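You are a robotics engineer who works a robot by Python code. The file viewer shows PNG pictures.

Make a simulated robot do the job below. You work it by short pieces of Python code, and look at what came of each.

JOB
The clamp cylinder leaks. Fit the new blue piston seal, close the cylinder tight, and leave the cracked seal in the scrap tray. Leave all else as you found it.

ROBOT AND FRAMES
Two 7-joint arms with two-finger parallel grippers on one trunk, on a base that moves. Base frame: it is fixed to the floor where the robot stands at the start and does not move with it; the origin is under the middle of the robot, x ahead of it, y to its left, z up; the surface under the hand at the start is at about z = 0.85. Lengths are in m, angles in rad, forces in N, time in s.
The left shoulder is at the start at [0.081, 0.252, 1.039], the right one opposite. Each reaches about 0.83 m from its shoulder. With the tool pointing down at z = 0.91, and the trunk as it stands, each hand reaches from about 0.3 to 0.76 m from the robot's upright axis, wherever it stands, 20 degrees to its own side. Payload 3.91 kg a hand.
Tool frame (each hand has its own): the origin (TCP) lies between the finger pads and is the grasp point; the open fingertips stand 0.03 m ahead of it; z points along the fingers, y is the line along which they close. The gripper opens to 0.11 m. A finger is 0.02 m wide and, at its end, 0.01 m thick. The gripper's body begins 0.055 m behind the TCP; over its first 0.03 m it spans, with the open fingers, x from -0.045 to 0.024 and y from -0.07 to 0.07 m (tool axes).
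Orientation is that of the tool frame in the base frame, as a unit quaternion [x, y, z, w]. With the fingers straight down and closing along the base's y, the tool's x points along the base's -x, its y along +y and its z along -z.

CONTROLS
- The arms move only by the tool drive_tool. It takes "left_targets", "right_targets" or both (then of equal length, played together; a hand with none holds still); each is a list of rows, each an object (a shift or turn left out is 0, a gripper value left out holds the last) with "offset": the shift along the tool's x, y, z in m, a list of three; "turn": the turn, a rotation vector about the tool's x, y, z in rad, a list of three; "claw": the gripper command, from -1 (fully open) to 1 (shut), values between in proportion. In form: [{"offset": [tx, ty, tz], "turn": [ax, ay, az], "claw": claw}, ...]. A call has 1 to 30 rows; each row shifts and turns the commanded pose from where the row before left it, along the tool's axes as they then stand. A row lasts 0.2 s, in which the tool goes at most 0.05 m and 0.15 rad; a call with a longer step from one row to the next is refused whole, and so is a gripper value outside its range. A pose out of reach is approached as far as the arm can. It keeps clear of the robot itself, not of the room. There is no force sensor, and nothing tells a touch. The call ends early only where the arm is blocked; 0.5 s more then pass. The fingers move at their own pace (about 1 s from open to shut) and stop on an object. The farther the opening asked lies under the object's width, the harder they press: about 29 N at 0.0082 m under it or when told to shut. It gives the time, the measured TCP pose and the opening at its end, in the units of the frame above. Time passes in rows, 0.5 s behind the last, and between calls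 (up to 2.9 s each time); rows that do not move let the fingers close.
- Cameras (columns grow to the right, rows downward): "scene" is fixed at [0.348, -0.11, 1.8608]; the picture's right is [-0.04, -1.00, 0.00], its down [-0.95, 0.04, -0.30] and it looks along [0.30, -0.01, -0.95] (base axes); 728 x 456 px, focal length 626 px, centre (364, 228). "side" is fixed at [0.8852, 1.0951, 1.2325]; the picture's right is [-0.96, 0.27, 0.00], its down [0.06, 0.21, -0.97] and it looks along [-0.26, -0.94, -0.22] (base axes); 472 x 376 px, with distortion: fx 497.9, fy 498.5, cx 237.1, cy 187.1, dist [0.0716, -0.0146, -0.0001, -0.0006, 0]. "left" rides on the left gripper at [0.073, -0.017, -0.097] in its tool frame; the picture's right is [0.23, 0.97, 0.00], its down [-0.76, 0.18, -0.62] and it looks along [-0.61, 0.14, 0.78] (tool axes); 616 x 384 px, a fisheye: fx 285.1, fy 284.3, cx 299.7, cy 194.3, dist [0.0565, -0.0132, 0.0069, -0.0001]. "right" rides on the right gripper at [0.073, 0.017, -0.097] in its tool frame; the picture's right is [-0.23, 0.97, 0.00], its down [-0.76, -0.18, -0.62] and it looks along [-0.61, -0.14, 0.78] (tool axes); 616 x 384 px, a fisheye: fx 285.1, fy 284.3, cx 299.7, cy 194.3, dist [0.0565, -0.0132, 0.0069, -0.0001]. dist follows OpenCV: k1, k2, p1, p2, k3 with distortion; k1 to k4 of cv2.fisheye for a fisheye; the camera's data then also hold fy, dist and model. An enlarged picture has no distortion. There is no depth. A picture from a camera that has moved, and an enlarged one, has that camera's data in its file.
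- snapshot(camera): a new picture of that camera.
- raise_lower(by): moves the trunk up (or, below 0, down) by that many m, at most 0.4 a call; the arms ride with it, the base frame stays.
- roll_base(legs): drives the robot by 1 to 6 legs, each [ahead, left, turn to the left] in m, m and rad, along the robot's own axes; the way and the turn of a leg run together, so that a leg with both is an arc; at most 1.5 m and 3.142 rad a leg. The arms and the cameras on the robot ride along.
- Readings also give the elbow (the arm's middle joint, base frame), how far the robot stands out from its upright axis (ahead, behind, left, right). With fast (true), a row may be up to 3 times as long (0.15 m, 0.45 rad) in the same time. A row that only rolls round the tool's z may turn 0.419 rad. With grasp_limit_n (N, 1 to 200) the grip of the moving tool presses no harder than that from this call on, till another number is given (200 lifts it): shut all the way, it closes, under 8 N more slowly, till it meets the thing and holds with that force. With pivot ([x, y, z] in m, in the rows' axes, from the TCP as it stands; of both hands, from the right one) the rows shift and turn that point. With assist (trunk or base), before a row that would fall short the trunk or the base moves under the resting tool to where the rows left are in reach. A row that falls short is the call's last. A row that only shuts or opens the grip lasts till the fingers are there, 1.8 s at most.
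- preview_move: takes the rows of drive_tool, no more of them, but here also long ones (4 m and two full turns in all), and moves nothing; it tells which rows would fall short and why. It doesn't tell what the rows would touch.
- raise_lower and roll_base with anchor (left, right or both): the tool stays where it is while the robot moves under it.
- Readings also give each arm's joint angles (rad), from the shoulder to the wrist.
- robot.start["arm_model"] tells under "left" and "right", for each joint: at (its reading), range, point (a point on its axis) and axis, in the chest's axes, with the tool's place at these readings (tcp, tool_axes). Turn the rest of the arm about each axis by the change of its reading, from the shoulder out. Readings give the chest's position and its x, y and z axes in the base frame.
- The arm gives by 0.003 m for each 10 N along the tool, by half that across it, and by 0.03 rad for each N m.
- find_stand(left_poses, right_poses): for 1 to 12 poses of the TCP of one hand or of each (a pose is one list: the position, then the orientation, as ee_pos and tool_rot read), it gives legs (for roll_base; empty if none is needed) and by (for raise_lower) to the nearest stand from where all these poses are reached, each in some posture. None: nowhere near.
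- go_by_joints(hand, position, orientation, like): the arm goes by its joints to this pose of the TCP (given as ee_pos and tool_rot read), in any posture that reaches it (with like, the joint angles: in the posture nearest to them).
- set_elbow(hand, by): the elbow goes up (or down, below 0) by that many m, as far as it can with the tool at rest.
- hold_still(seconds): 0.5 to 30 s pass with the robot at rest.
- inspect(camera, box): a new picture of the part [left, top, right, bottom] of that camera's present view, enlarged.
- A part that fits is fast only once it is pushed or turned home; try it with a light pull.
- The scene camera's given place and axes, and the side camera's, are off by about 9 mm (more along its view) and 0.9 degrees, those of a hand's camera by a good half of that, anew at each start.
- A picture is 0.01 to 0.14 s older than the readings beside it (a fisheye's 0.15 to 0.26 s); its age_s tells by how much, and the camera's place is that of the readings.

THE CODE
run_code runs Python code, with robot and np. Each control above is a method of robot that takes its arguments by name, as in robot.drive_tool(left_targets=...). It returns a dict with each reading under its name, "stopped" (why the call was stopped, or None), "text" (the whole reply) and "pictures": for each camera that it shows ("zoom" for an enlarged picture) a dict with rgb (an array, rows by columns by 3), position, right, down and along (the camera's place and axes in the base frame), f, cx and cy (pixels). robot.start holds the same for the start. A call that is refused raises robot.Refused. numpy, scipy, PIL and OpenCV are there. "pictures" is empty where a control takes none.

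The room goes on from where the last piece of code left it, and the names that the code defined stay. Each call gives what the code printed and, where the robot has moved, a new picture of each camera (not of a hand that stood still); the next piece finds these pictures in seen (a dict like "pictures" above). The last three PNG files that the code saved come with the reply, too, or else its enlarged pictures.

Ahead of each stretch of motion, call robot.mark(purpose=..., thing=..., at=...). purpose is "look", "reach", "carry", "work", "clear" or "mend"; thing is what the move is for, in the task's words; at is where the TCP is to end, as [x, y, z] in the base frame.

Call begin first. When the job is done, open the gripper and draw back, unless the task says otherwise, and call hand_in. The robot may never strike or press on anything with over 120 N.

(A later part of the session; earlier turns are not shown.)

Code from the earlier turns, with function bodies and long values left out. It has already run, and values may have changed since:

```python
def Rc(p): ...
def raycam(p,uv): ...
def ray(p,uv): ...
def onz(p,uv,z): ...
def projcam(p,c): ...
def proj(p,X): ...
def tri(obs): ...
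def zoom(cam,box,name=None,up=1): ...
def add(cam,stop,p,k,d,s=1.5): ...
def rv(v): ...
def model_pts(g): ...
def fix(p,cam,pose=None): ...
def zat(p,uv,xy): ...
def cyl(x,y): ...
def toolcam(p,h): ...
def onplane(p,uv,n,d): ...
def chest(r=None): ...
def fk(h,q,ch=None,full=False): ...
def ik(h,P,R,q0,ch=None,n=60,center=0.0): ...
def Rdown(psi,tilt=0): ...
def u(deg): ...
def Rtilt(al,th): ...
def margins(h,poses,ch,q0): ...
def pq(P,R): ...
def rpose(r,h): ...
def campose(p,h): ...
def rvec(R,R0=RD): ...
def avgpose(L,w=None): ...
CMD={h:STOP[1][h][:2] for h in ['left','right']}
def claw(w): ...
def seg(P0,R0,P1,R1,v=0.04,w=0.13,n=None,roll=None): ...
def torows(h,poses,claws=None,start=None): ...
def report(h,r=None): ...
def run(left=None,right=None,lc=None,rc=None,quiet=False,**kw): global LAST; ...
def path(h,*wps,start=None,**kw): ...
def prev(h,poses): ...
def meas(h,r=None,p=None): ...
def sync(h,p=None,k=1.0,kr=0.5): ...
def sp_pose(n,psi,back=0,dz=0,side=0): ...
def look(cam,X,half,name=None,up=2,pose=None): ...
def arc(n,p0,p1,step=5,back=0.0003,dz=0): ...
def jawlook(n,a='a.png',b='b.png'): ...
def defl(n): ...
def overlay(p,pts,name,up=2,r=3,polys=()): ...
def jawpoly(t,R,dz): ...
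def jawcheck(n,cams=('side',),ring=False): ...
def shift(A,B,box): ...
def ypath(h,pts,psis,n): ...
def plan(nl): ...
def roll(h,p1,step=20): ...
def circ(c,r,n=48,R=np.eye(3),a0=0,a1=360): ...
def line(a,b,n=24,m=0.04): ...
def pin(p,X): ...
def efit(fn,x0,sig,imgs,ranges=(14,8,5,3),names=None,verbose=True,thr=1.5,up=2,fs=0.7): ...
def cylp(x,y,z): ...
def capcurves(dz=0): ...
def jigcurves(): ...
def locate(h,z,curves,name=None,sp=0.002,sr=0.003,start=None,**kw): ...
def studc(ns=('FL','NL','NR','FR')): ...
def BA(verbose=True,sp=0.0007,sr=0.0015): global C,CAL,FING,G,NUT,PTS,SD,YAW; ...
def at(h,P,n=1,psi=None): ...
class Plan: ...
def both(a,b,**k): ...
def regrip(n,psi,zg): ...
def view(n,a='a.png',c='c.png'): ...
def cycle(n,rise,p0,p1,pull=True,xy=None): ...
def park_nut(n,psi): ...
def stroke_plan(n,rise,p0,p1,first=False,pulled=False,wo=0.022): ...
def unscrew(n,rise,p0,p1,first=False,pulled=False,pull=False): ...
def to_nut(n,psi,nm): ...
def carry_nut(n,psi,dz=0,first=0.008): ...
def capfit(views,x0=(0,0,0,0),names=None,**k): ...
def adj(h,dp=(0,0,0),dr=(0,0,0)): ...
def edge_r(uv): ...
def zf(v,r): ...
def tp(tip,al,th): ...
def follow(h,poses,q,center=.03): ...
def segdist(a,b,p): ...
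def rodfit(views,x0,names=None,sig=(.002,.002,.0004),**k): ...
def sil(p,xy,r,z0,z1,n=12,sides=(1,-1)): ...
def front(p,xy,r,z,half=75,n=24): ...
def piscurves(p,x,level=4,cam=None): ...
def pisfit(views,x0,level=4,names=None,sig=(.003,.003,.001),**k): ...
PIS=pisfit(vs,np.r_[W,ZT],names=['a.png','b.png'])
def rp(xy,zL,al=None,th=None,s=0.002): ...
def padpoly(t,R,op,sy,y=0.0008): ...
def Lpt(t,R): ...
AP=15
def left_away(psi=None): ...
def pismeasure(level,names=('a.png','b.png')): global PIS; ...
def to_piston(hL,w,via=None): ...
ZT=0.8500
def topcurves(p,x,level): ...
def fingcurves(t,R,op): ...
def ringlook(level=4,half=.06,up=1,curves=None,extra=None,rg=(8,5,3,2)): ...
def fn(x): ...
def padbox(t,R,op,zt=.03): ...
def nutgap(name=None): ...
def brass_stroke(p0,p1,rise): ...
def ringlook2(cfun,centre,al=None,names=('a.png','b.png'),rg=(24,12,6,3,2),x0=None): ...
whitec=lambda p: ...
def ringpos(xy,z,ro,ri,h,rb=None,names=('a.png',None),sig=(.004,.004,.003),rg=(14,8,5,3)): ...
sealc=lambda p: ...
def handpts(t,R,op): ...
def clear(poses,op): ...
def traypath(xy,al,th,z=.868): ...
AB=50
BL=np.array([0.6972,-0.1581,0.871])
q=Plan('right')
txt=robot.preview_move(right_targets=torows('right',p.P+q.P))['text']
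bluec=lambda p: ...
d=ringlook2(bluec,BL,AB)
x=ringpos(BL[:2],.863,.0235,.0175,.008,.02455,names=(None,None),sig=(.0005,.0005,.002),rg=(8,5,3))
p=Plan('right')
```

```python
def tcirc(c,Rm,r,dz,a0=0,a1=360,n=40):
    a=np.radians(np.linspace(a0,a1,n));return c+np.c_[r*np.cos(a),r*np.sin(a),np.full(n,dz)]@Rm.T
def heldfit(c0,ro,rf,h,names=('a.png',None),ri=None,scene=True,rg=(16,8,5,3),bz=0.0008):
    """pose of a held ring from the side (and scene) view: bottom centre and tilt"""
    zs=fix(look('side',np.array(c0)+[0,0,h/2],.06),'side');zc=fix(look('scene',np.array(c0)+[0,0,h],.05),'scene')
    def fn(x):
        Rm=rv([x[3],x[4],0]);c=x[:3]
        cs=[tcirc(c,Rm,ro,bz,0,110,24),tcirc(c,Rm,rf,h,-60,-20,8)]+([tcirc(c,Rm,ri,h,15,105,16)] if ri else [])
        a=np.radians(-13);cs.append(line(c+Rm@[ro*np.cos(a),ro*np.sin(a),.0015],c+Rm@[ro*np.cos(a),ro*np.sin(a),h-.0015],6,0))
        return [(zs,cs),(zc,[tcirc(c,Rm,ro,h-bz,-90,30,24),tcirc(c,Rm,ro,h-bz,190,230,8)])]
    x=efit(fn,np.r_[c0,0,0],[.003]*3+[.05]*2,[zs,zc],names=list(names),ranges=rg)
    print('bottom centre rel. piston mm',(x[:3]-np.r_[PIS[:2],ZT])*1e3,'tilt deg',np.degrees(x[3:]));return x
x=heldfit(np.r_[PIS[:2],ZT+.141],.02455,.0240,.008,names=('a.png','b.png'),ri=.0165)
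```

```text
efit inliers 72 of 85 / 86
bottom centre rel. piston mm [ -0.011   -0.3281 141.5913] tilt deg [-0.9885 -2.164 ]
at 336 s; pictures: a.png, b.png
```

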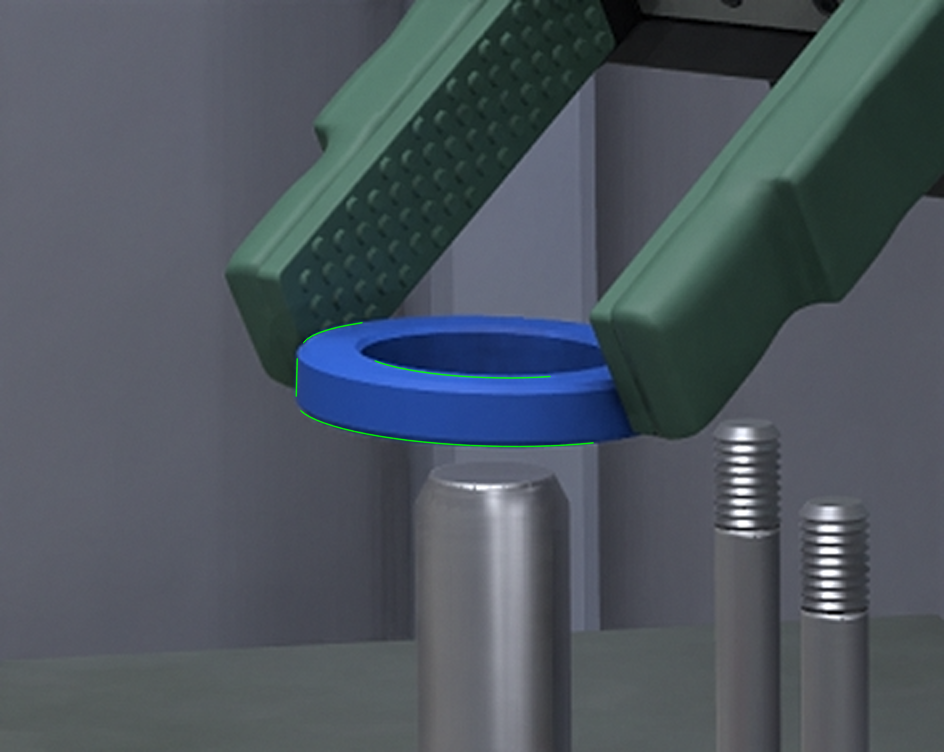

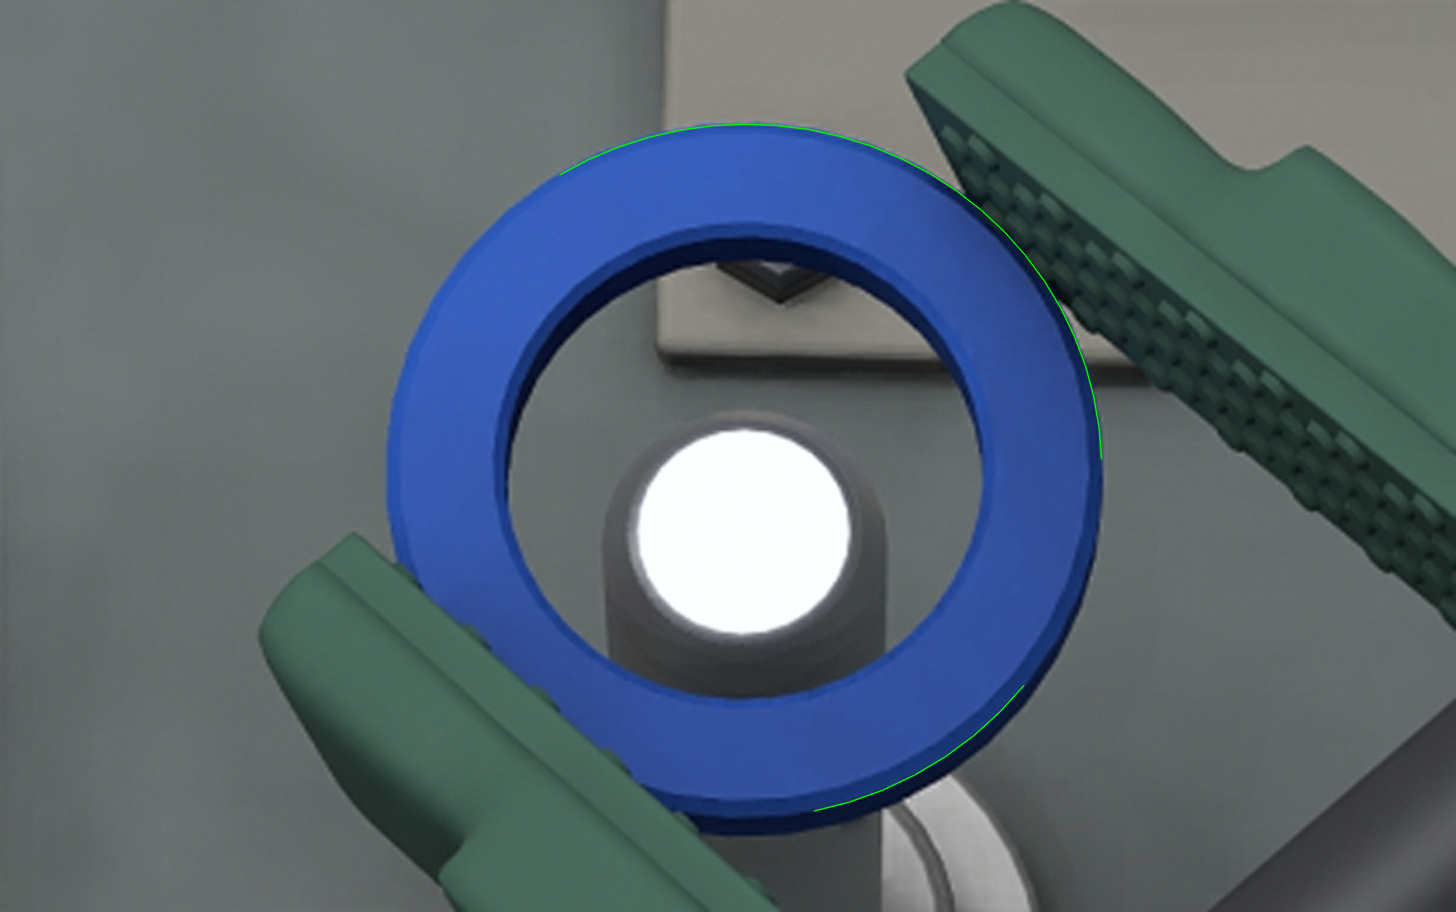

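```python
def level_to(x,target,k=1.0):
    """hand pose that brings the held ring (bottom centre x[:3], tilt x[3:5]) level to target"""
    P,R=CMD['right'];Rc_=rv([-k*x[3],-k*x[4],0]);return np.array(target)+Rc_@(P-x[:3]),Rc_@R
p=Plan('right');P,R=level_to(x,np.r_[PIS[:2],ZT+.0255]);p.to(P+[0,0,.012],R,v=.03).to(P,R,n=1).wait();p.go()
x=heldfit(np.r_[PIS[:2],ZT+.0255],.02455,.0240,.008,names=('a.png','b.png'),ri=.0165)
zoom('right',[215,60,395,240],'c.png',2);None
```

```text
right t=337.7 cmd=[ 0.5889 -0.1255  0.8996] err_mm=[ 0.7011 -0.2969 -0.864 ] rot_mrad=[ 3.5  1.  -0.1] open=0.0478 q=[ 1.758  0.829 -2.197  2.105 -0.312 -0.609 -1.316] stopped=None
efit inliers 73 of 77 / 86
bottom centre rel. piston mm [ 0.4797  0.2225 24.0577] tilt deg [0.3311 0.2231]
at 338 s; pictures: scene, right, side, a.png, b.png, c.png
```

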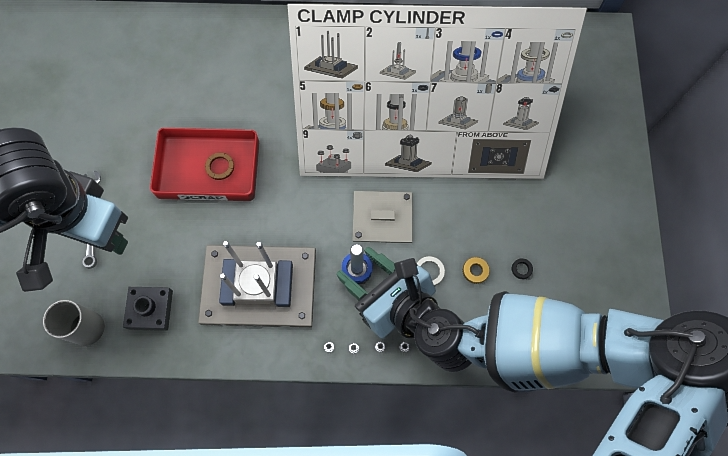

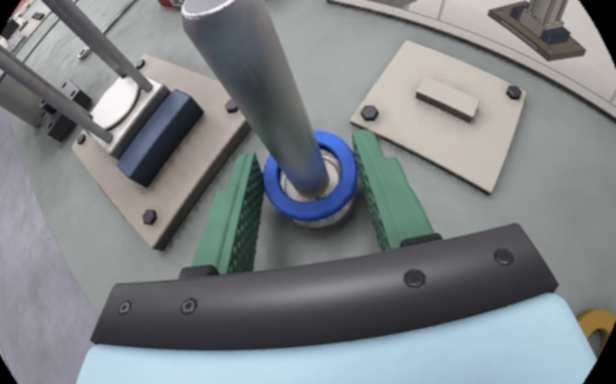

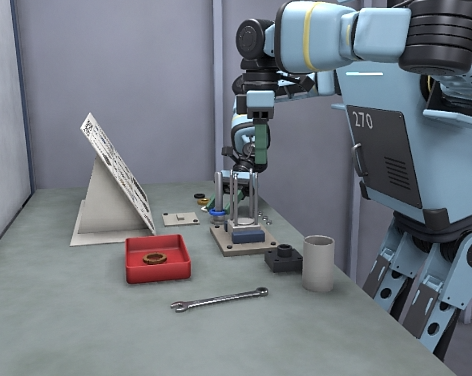

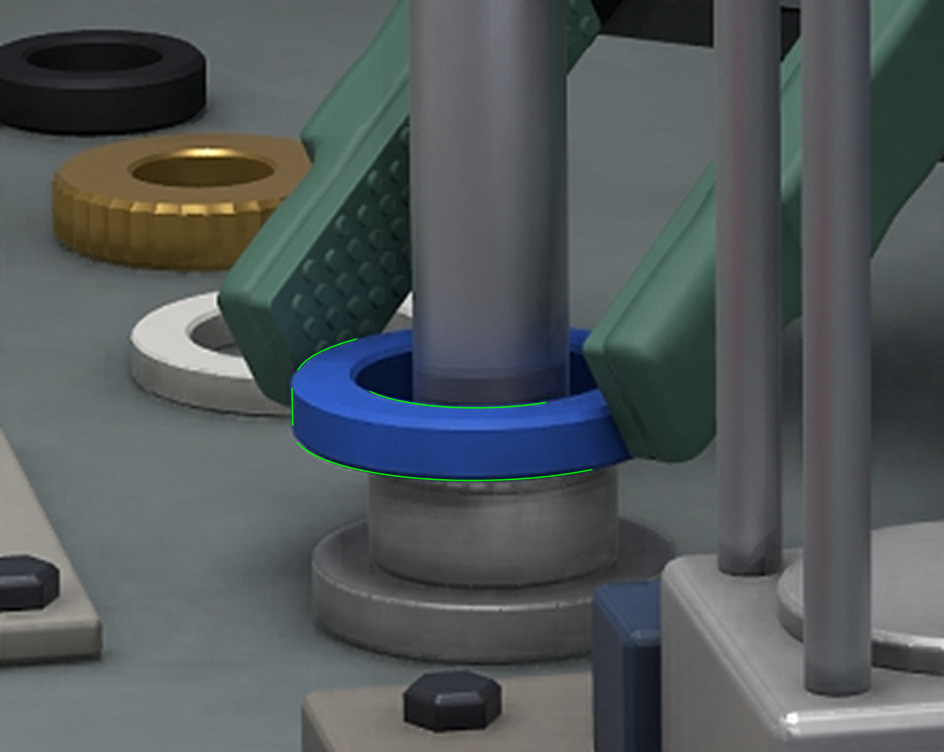

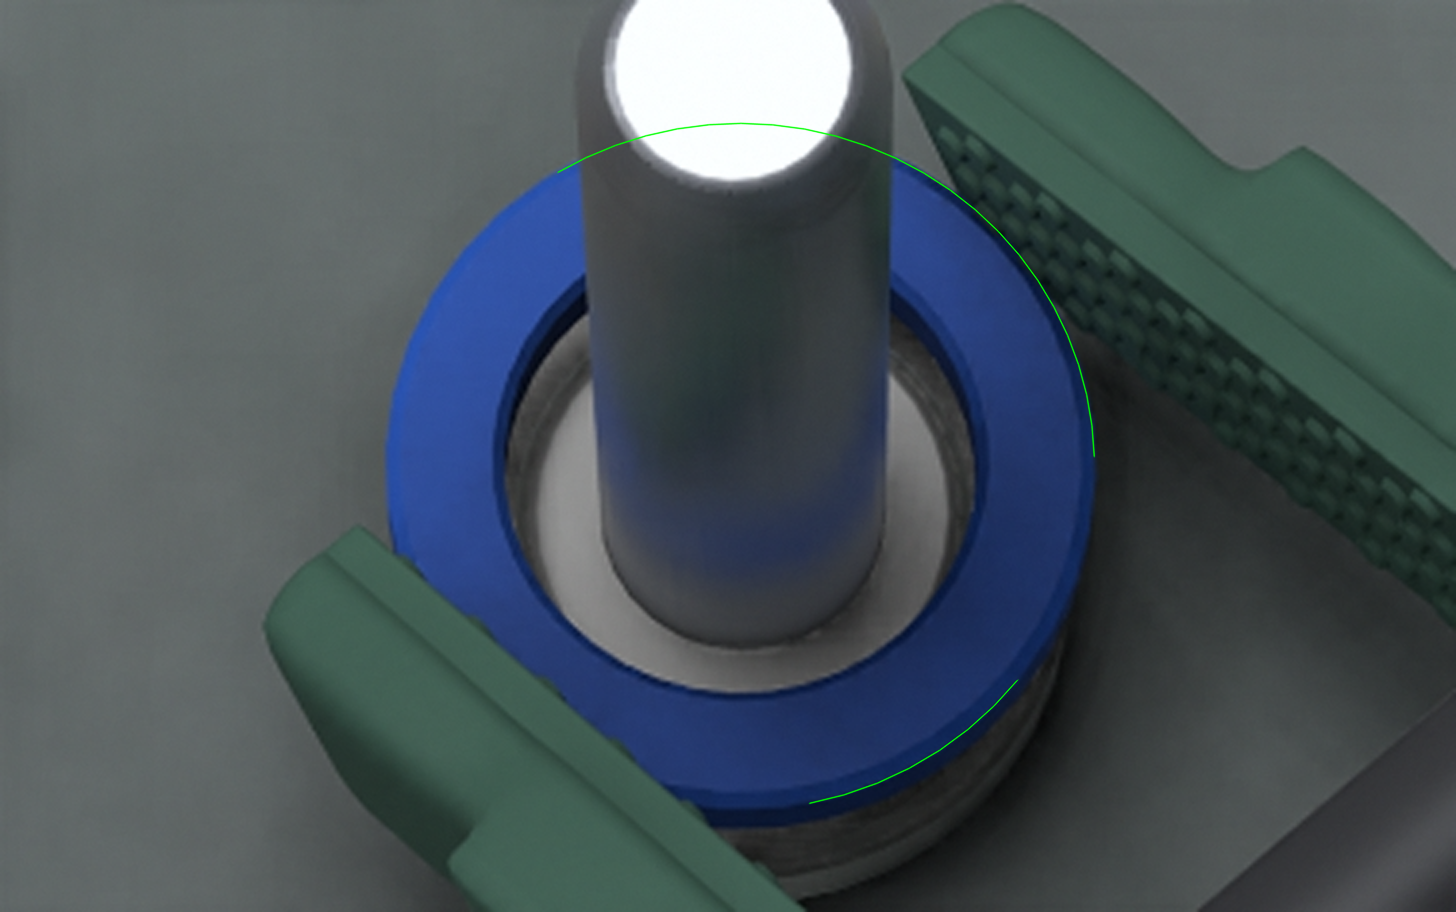

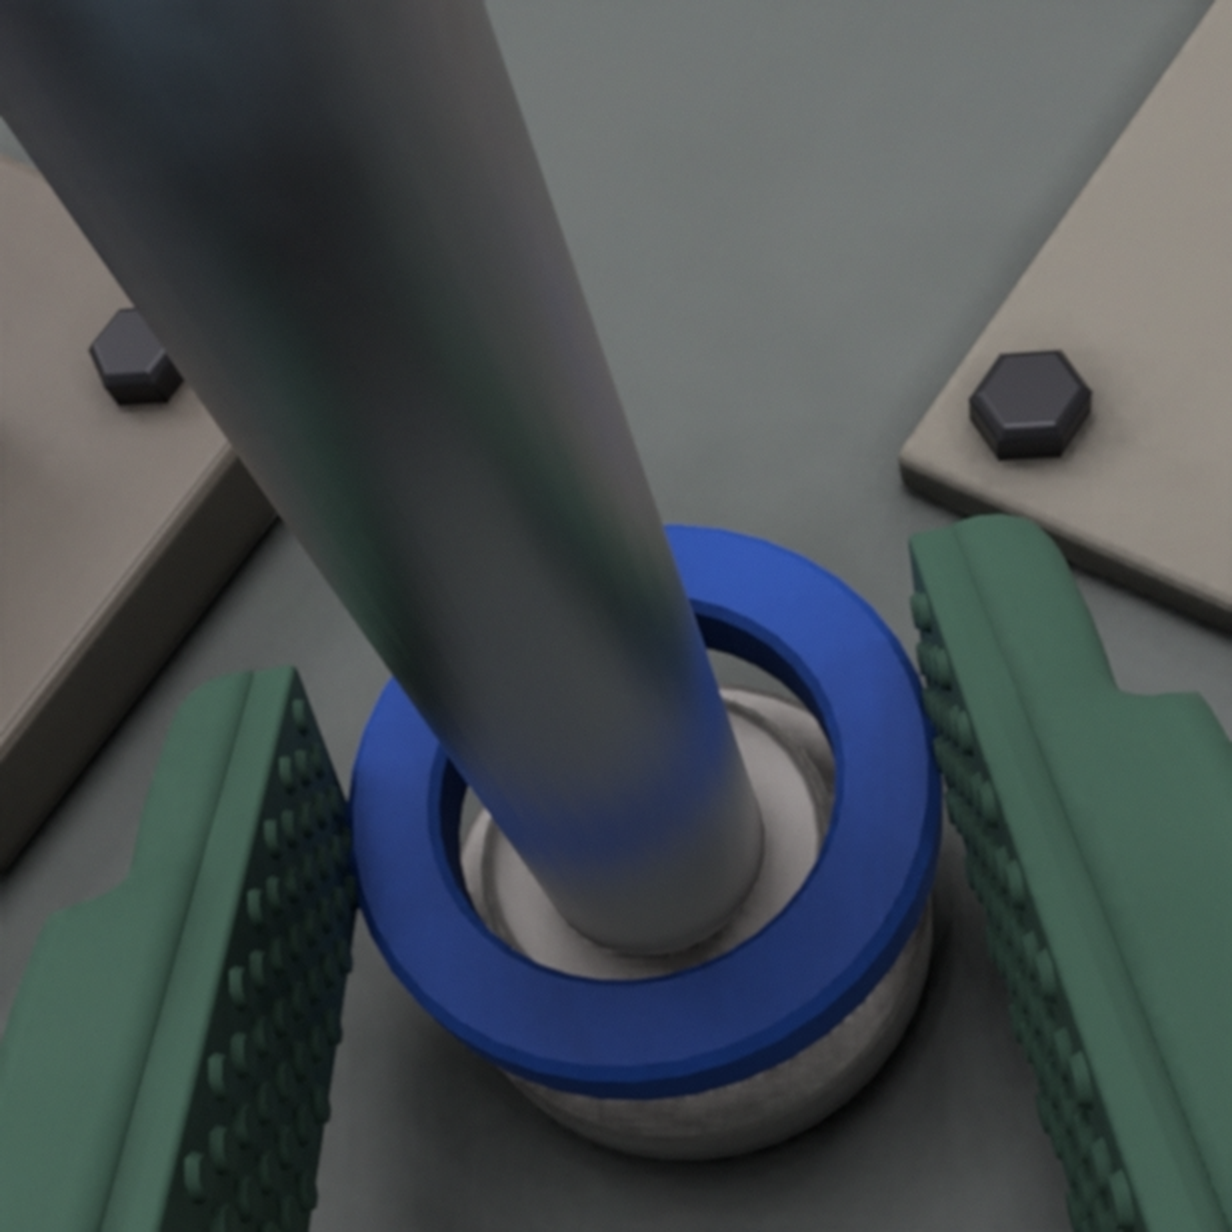

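```python
pismeasure(0,names=(None,None));PIS[2]=ZT
P,R=level_to(x,np.r_[PIS[:2],ZT+.0205],0)
robot.mark(purpose='work',thing='new blue piston seal',at=list(map(float,P+[0,0,-.0125])))
p=Plan('right');p.to(P,R,n=1).up(-.0123-.003,n=3).wait();p.go()
x=heldfit(np.r_[PIS[:2],ZT+.0082],.02455,.0240,.008,names=('a.png',None),ri=.0165,rg=(8,5,3))
look('side',np.r_[PIS[:2],.87],.04,'b.png');zoom('right',[215,60,395,240],'c.png',2);None
```

```text
efit inliers 76 of 111 / 112
piston [ 0.6023 -0.1131  0.8501] moved mm [-0.3909  0.0147  0.1094]
right t=338.9 cmd=[ 0.588  -0.1257  0.8808] err_mm=[2.6532 0.6011 0.8186] rot_mrad=[ 3.9 -3.4 -2.2] open=0.0478 q=[ 1.7    0.82  -2.18   2.07  -0.365 -0.609 -1.3  ] stopped=None
efit inliers 57 of 76 / 86
bottom centre rel. piston mm [-0.3096  0.138   7.7192] tilt deg [-0.2715  0.0625]
at 339 s; pictures: scene, right, side, a.png, b.png, c.png
```

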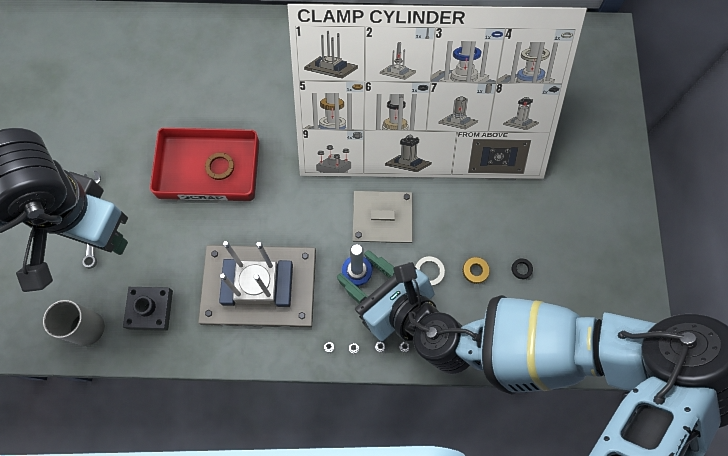

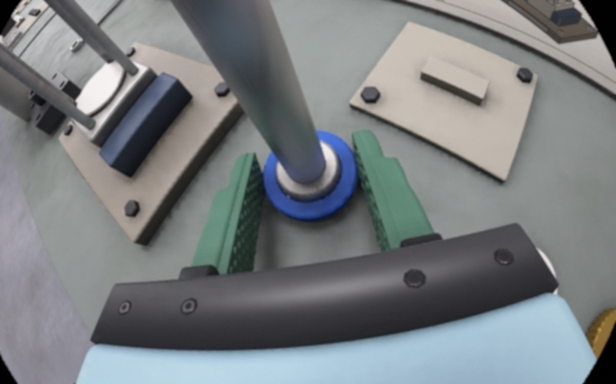

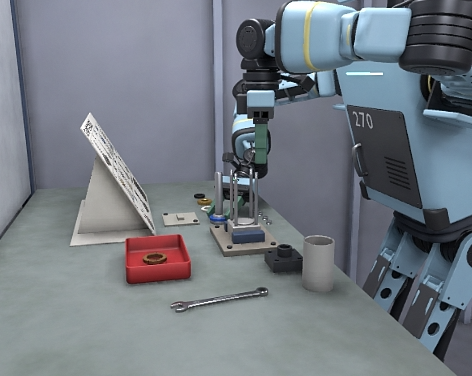

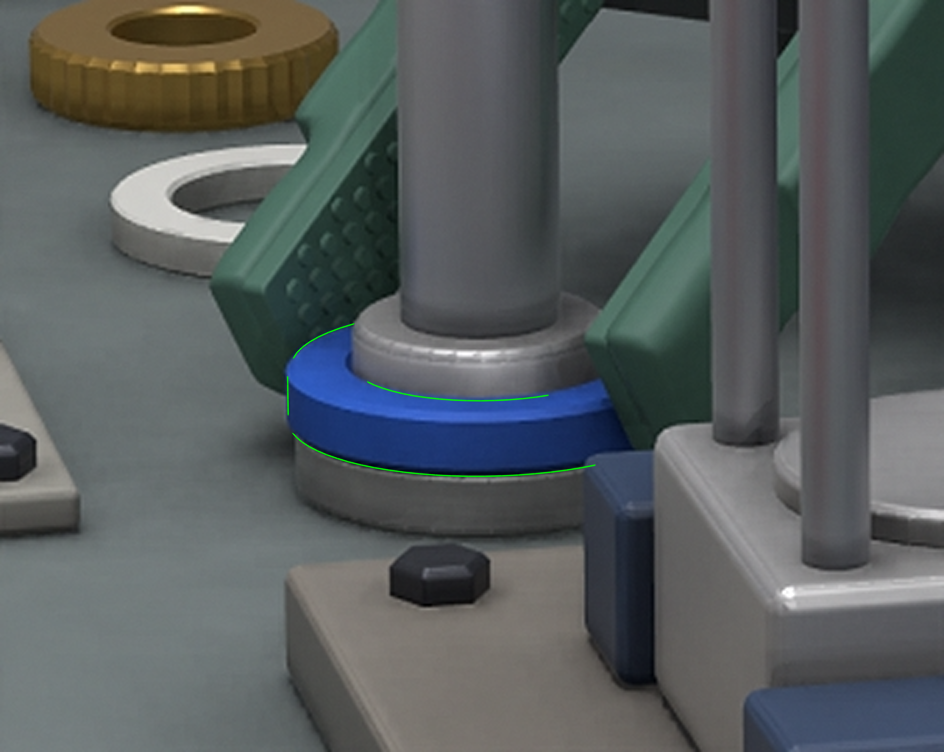

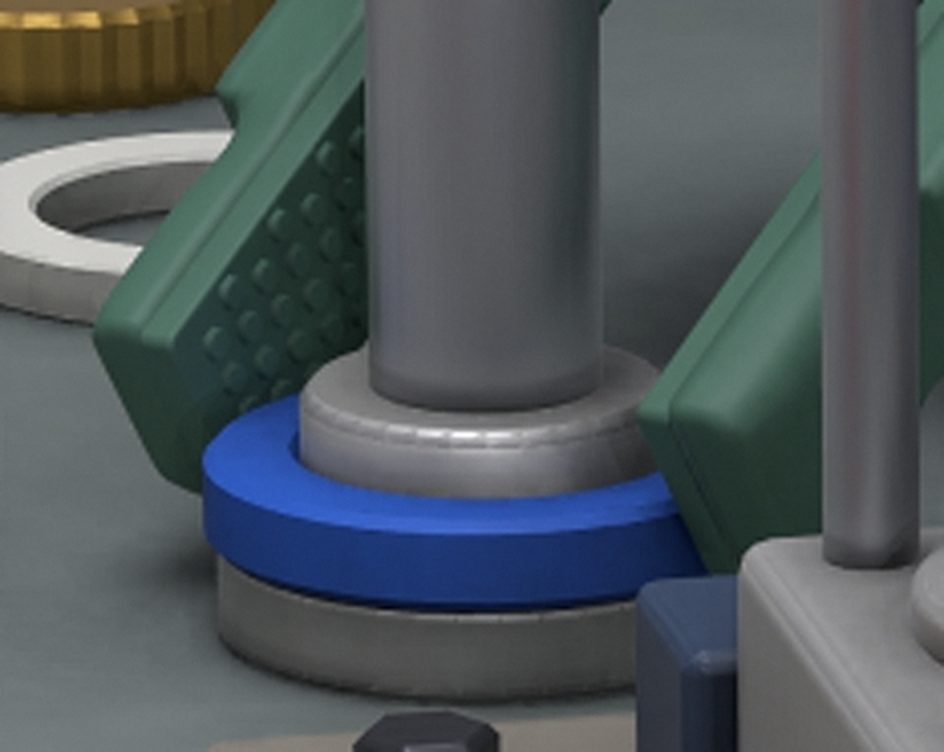

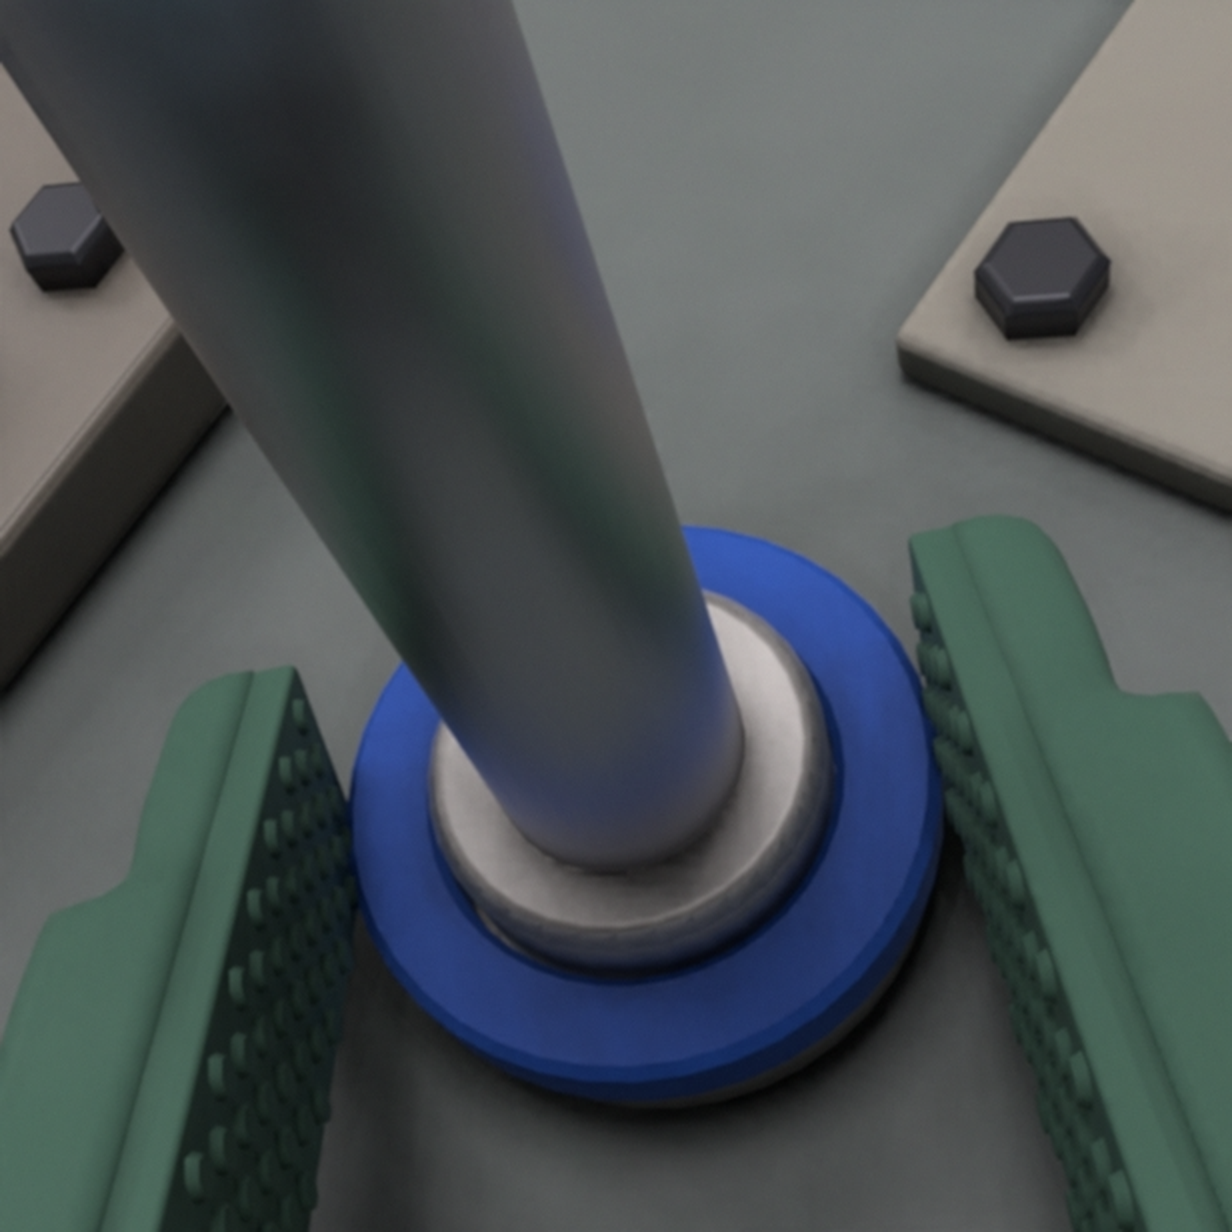

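```python
p=Plan('right');p.up(.0015,n=1,c=claw(.062)).grip(claw(.062))
q=Plan('right');q.cur=p.cur
W=np.array([0.6002,-0.2318])
q.to(*rp(PIS,ZT+.016,s=-.032),n=2).to(*rp(PIS[:2]+[-.04,-.065],ZT+.032,30)).to(*rp(W,ZT+.018,AP,s=-.004)).to(*rp(W,ZT+.004,AP),n=1).wait()
clear(q.P,.062);prev('right',p.P+q.P)
robot.mark(purpose='reach',thing='white ring',at=list(map(float,q.P[-1][0])))
p.P+=q.P;p.c+=q.c;p.go()
x=ringpos(W,ZT,.0243,.0168,.006,.02455,names=(None,'c.png'),sig=(.003,.003,.0002))
W=x[:2]
wc=lambda p:[circ(np.r_[W,ZT+.006],.0243),circ(np.r_[W,ZT+.006],.0169)]
d=ringlook2(wc,W,AP)
```

```text
{'sheet': np.float64(135.4), 'rods': np.float64(106.6), 'pis': np.float64(21.3), 'tray': np.float64(212.2), 'table': np.float64(3.7)}
right preview: every row is in reach
right t=341.5 cmd=[ 0.5817 -0.2368  0.8774] err_mm=[1.1088 1.9924 0.9478] rot_mrad=[ 3.3  0.5 -2.9] open=0.0617 q=[ 1.56   1.033 -2.098  2.173 -0.354 -0.942 -1.278] stopped=None
efit inliers 90 of 109 / 128
ring bottom centre [ 0.6005 -0.232   0.8501]
efit inliers 68 of 81 / 96
efit inliers 50 of 62 / 62
cmd   h 4.00 s 1.74 left 0.29
hand  h 3.22 s 3.01 left 1.68
side  h 3.91 s 1.81 left 1.11
comb  h 4.10 s 2.58 left 1.60  side lateral resid 0.41
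comb-cmd mm [0.4719 1.4842 0.0951] rot [ 1.3576  0.6537 -1.4231]
at 341 s; pictures: scene, right, side, c.png, a.png, b.png
```

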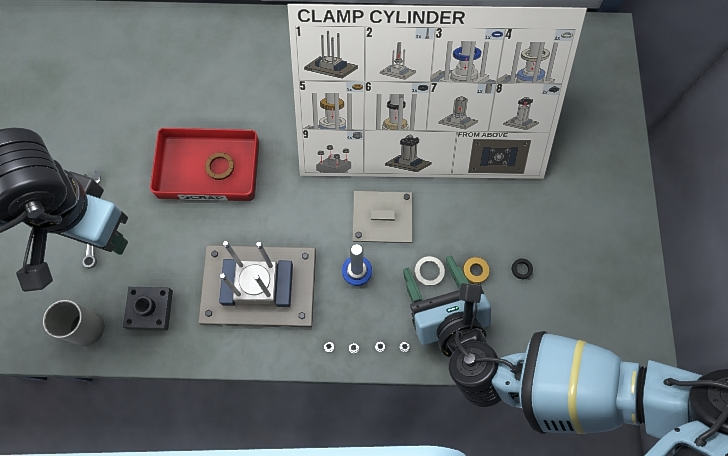

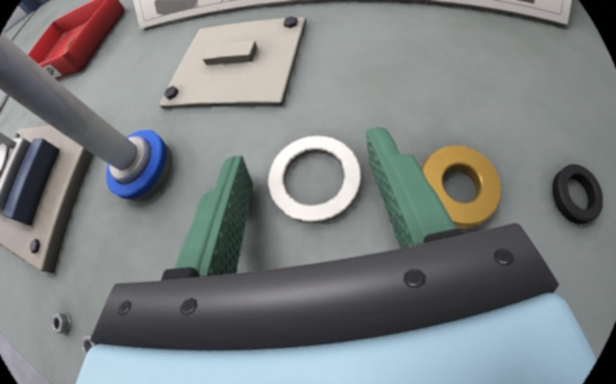

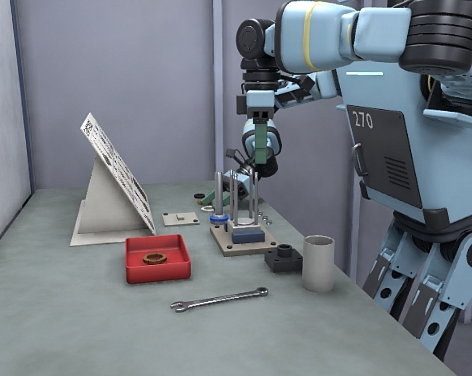

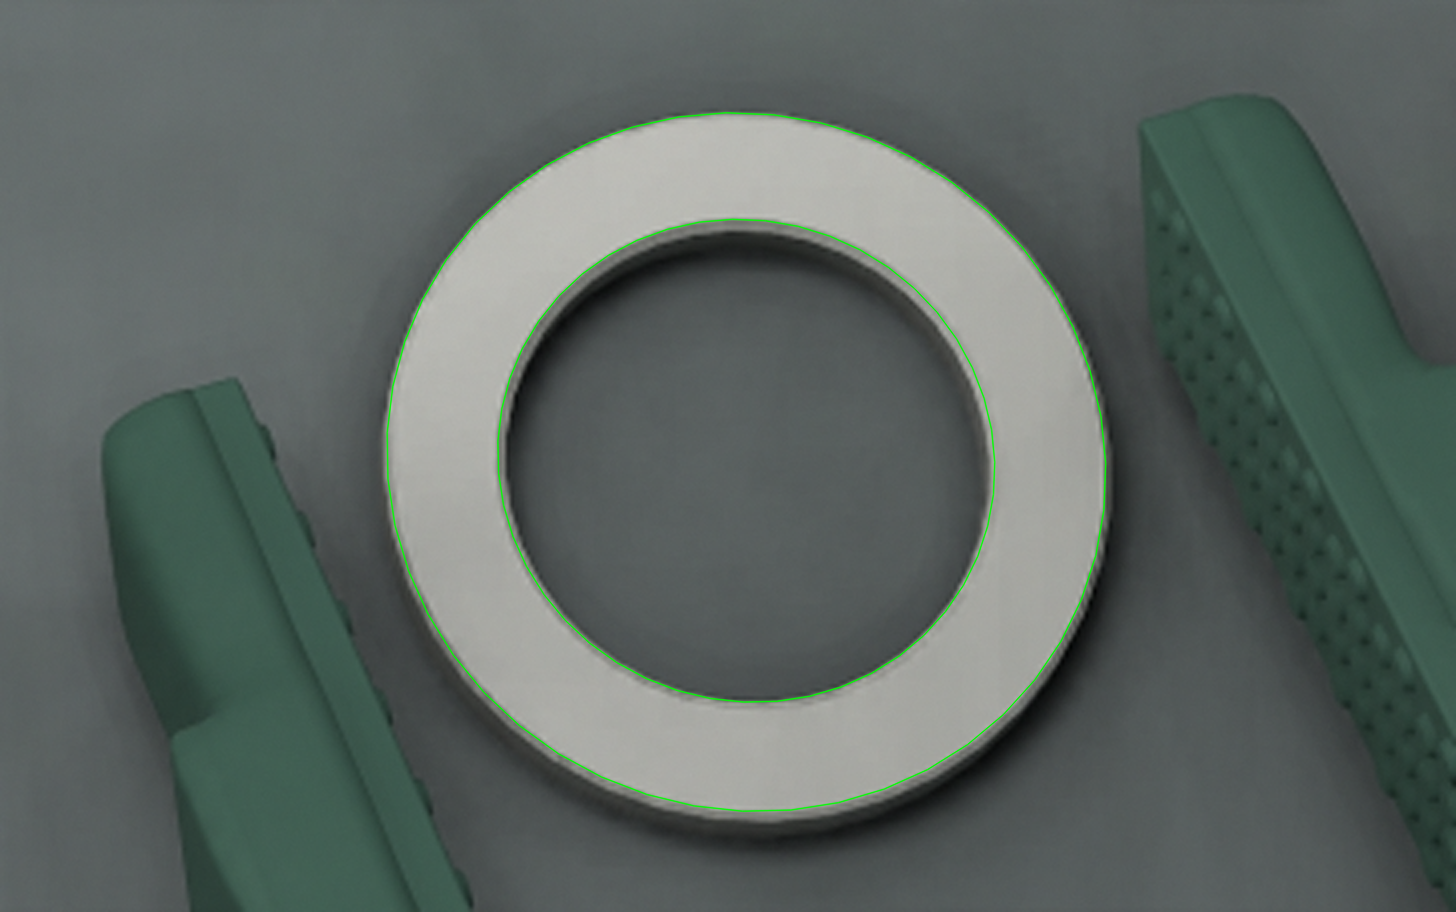

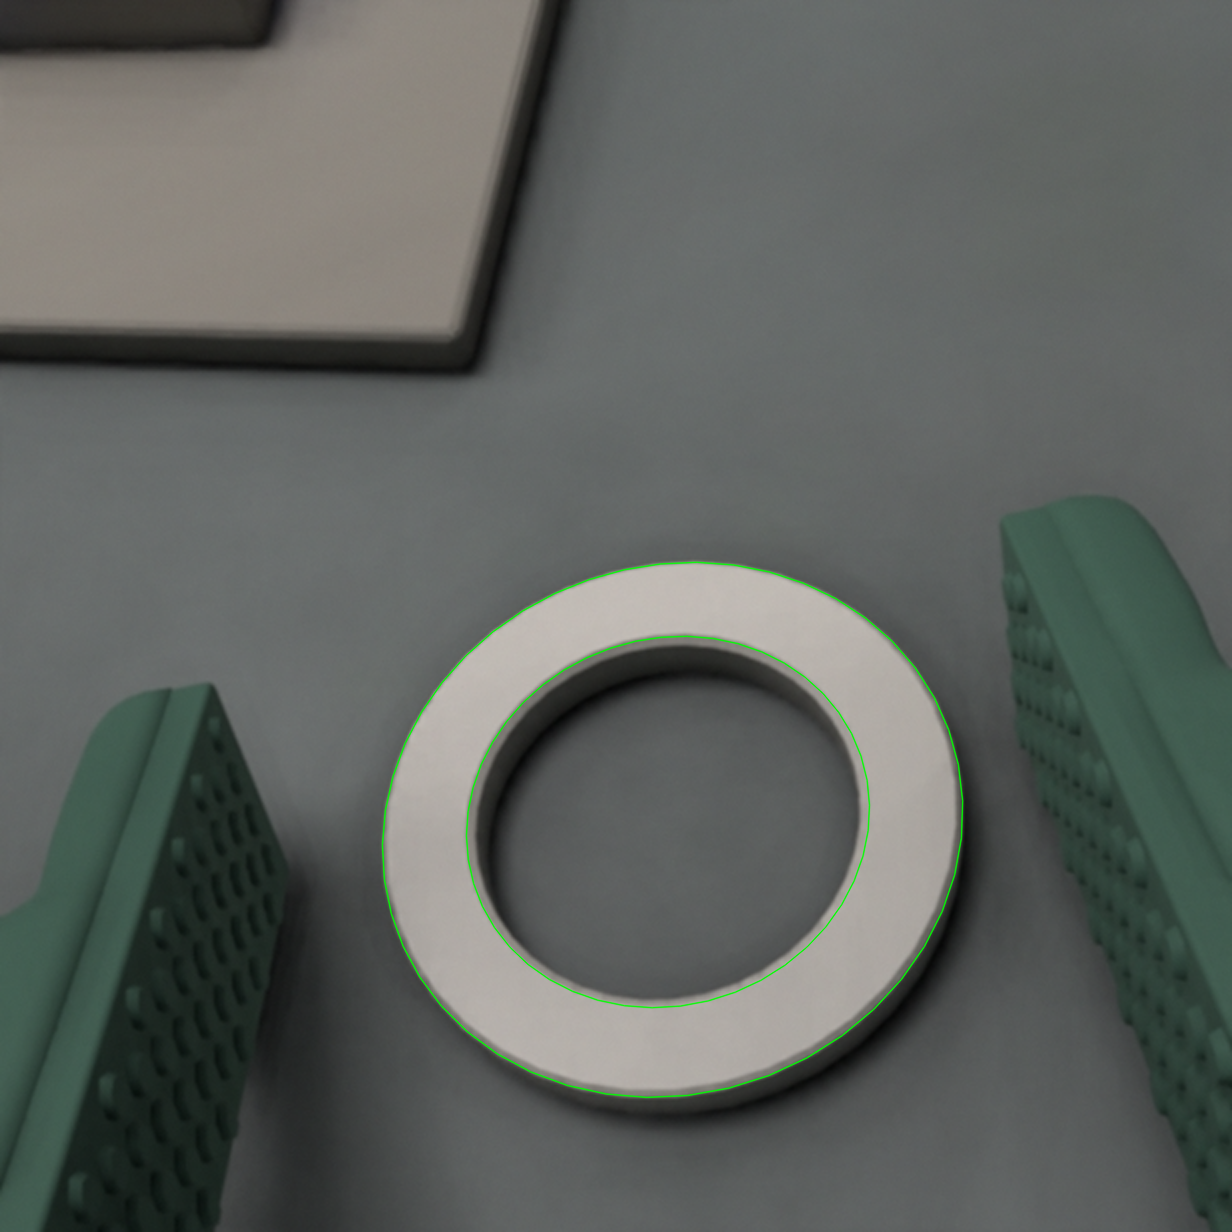

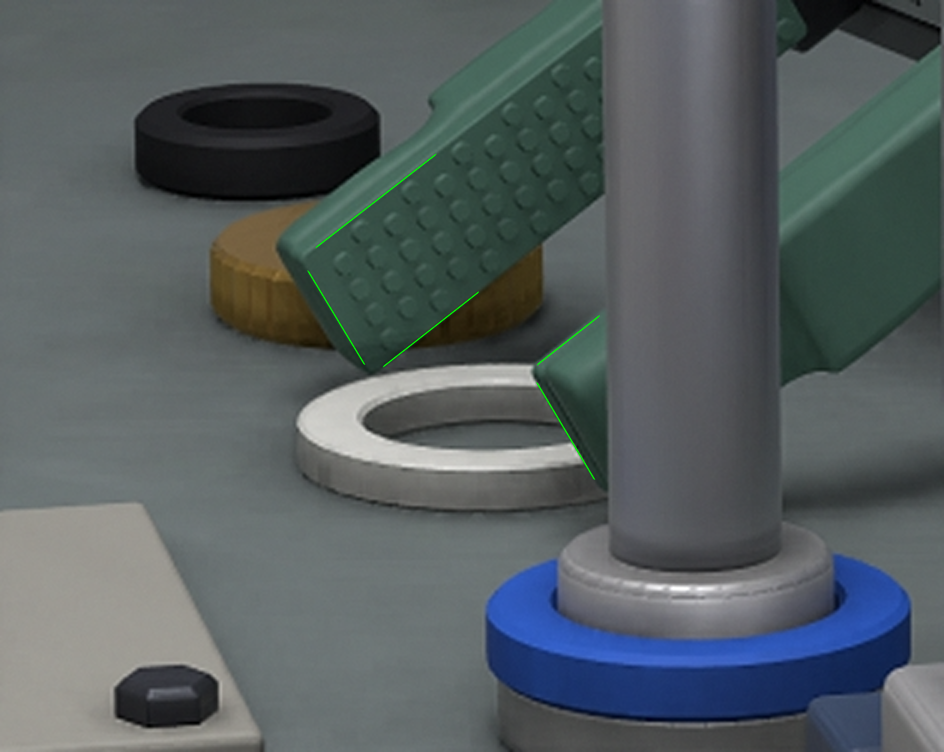

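```python
adj('right',d)
p=Plan('right');p.to(*rp(W,ZT+.0006,AP,s=.0018),n=1).grip(1);p.go()
robot.mark(purpose='carry',thing='white ring',at=list(map(float,rp(PIS,ZT+.017)[0])))
p=Plan('right');p.to(*rp(W+[0,.003],ZT+.06,AP),v=.035).to(*rp([0.603,-0.178],ZT+0.142,31)).to(*rp(PIS,ZT+.146,s=.0018),v=.03).wait().to(*rp(PIS,ZT+.04,s=.0018),v=.028).to(*rp(PIS,ZT+.027,s=.0018),n=1).wait()
clear(p.P[:6],.048);prev('right',p.P)
p.go()
x=heldfit(np.r_[PIS[:2],ZT+.026],.02455,.0243,.006,names=('a.png','b.png'),ri=.0165,bz=.0004)
```

```text
right t=342.5 cmd=[ 0.5819 -0.237   0.874 ] err_mm=[ 1.0831  0.2027 -0.1248] rot_mrad=[ 3.9  0.3 -0.3] open=0.0479 q=[ 1.552  1.035 -2.098  2.164 -0.368 -0.934 -1.271] stopped=None
{'sheet': np.float64(150.3), 'rods': np.float64(140.4), 'pis': np.float64(13.8), 'tray': np.float64(257.0), 'table': np.float64(30.0)}
right preview: every row is in reach
right t=345.9 cmd=[ 0.5875 -0.1255  0.9004] err_mm=[-1.4084 -2.2103 -0.5838] rot_mrad=[-0.7  2.6 -0.7] open=0.0479 q=[ 1.611  0.894 -2.025  2.124 -0.237 -0.613 -1.531] stopped=None
efit inliers 63 of 77 / 86
bottom centre rel. piston mm [-0.8498 -2.9736 25.3995] tilt deg [ 0.0767 -0.379 ]
at 346 s; pictures: scene, right, side, a.png, b.png
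```

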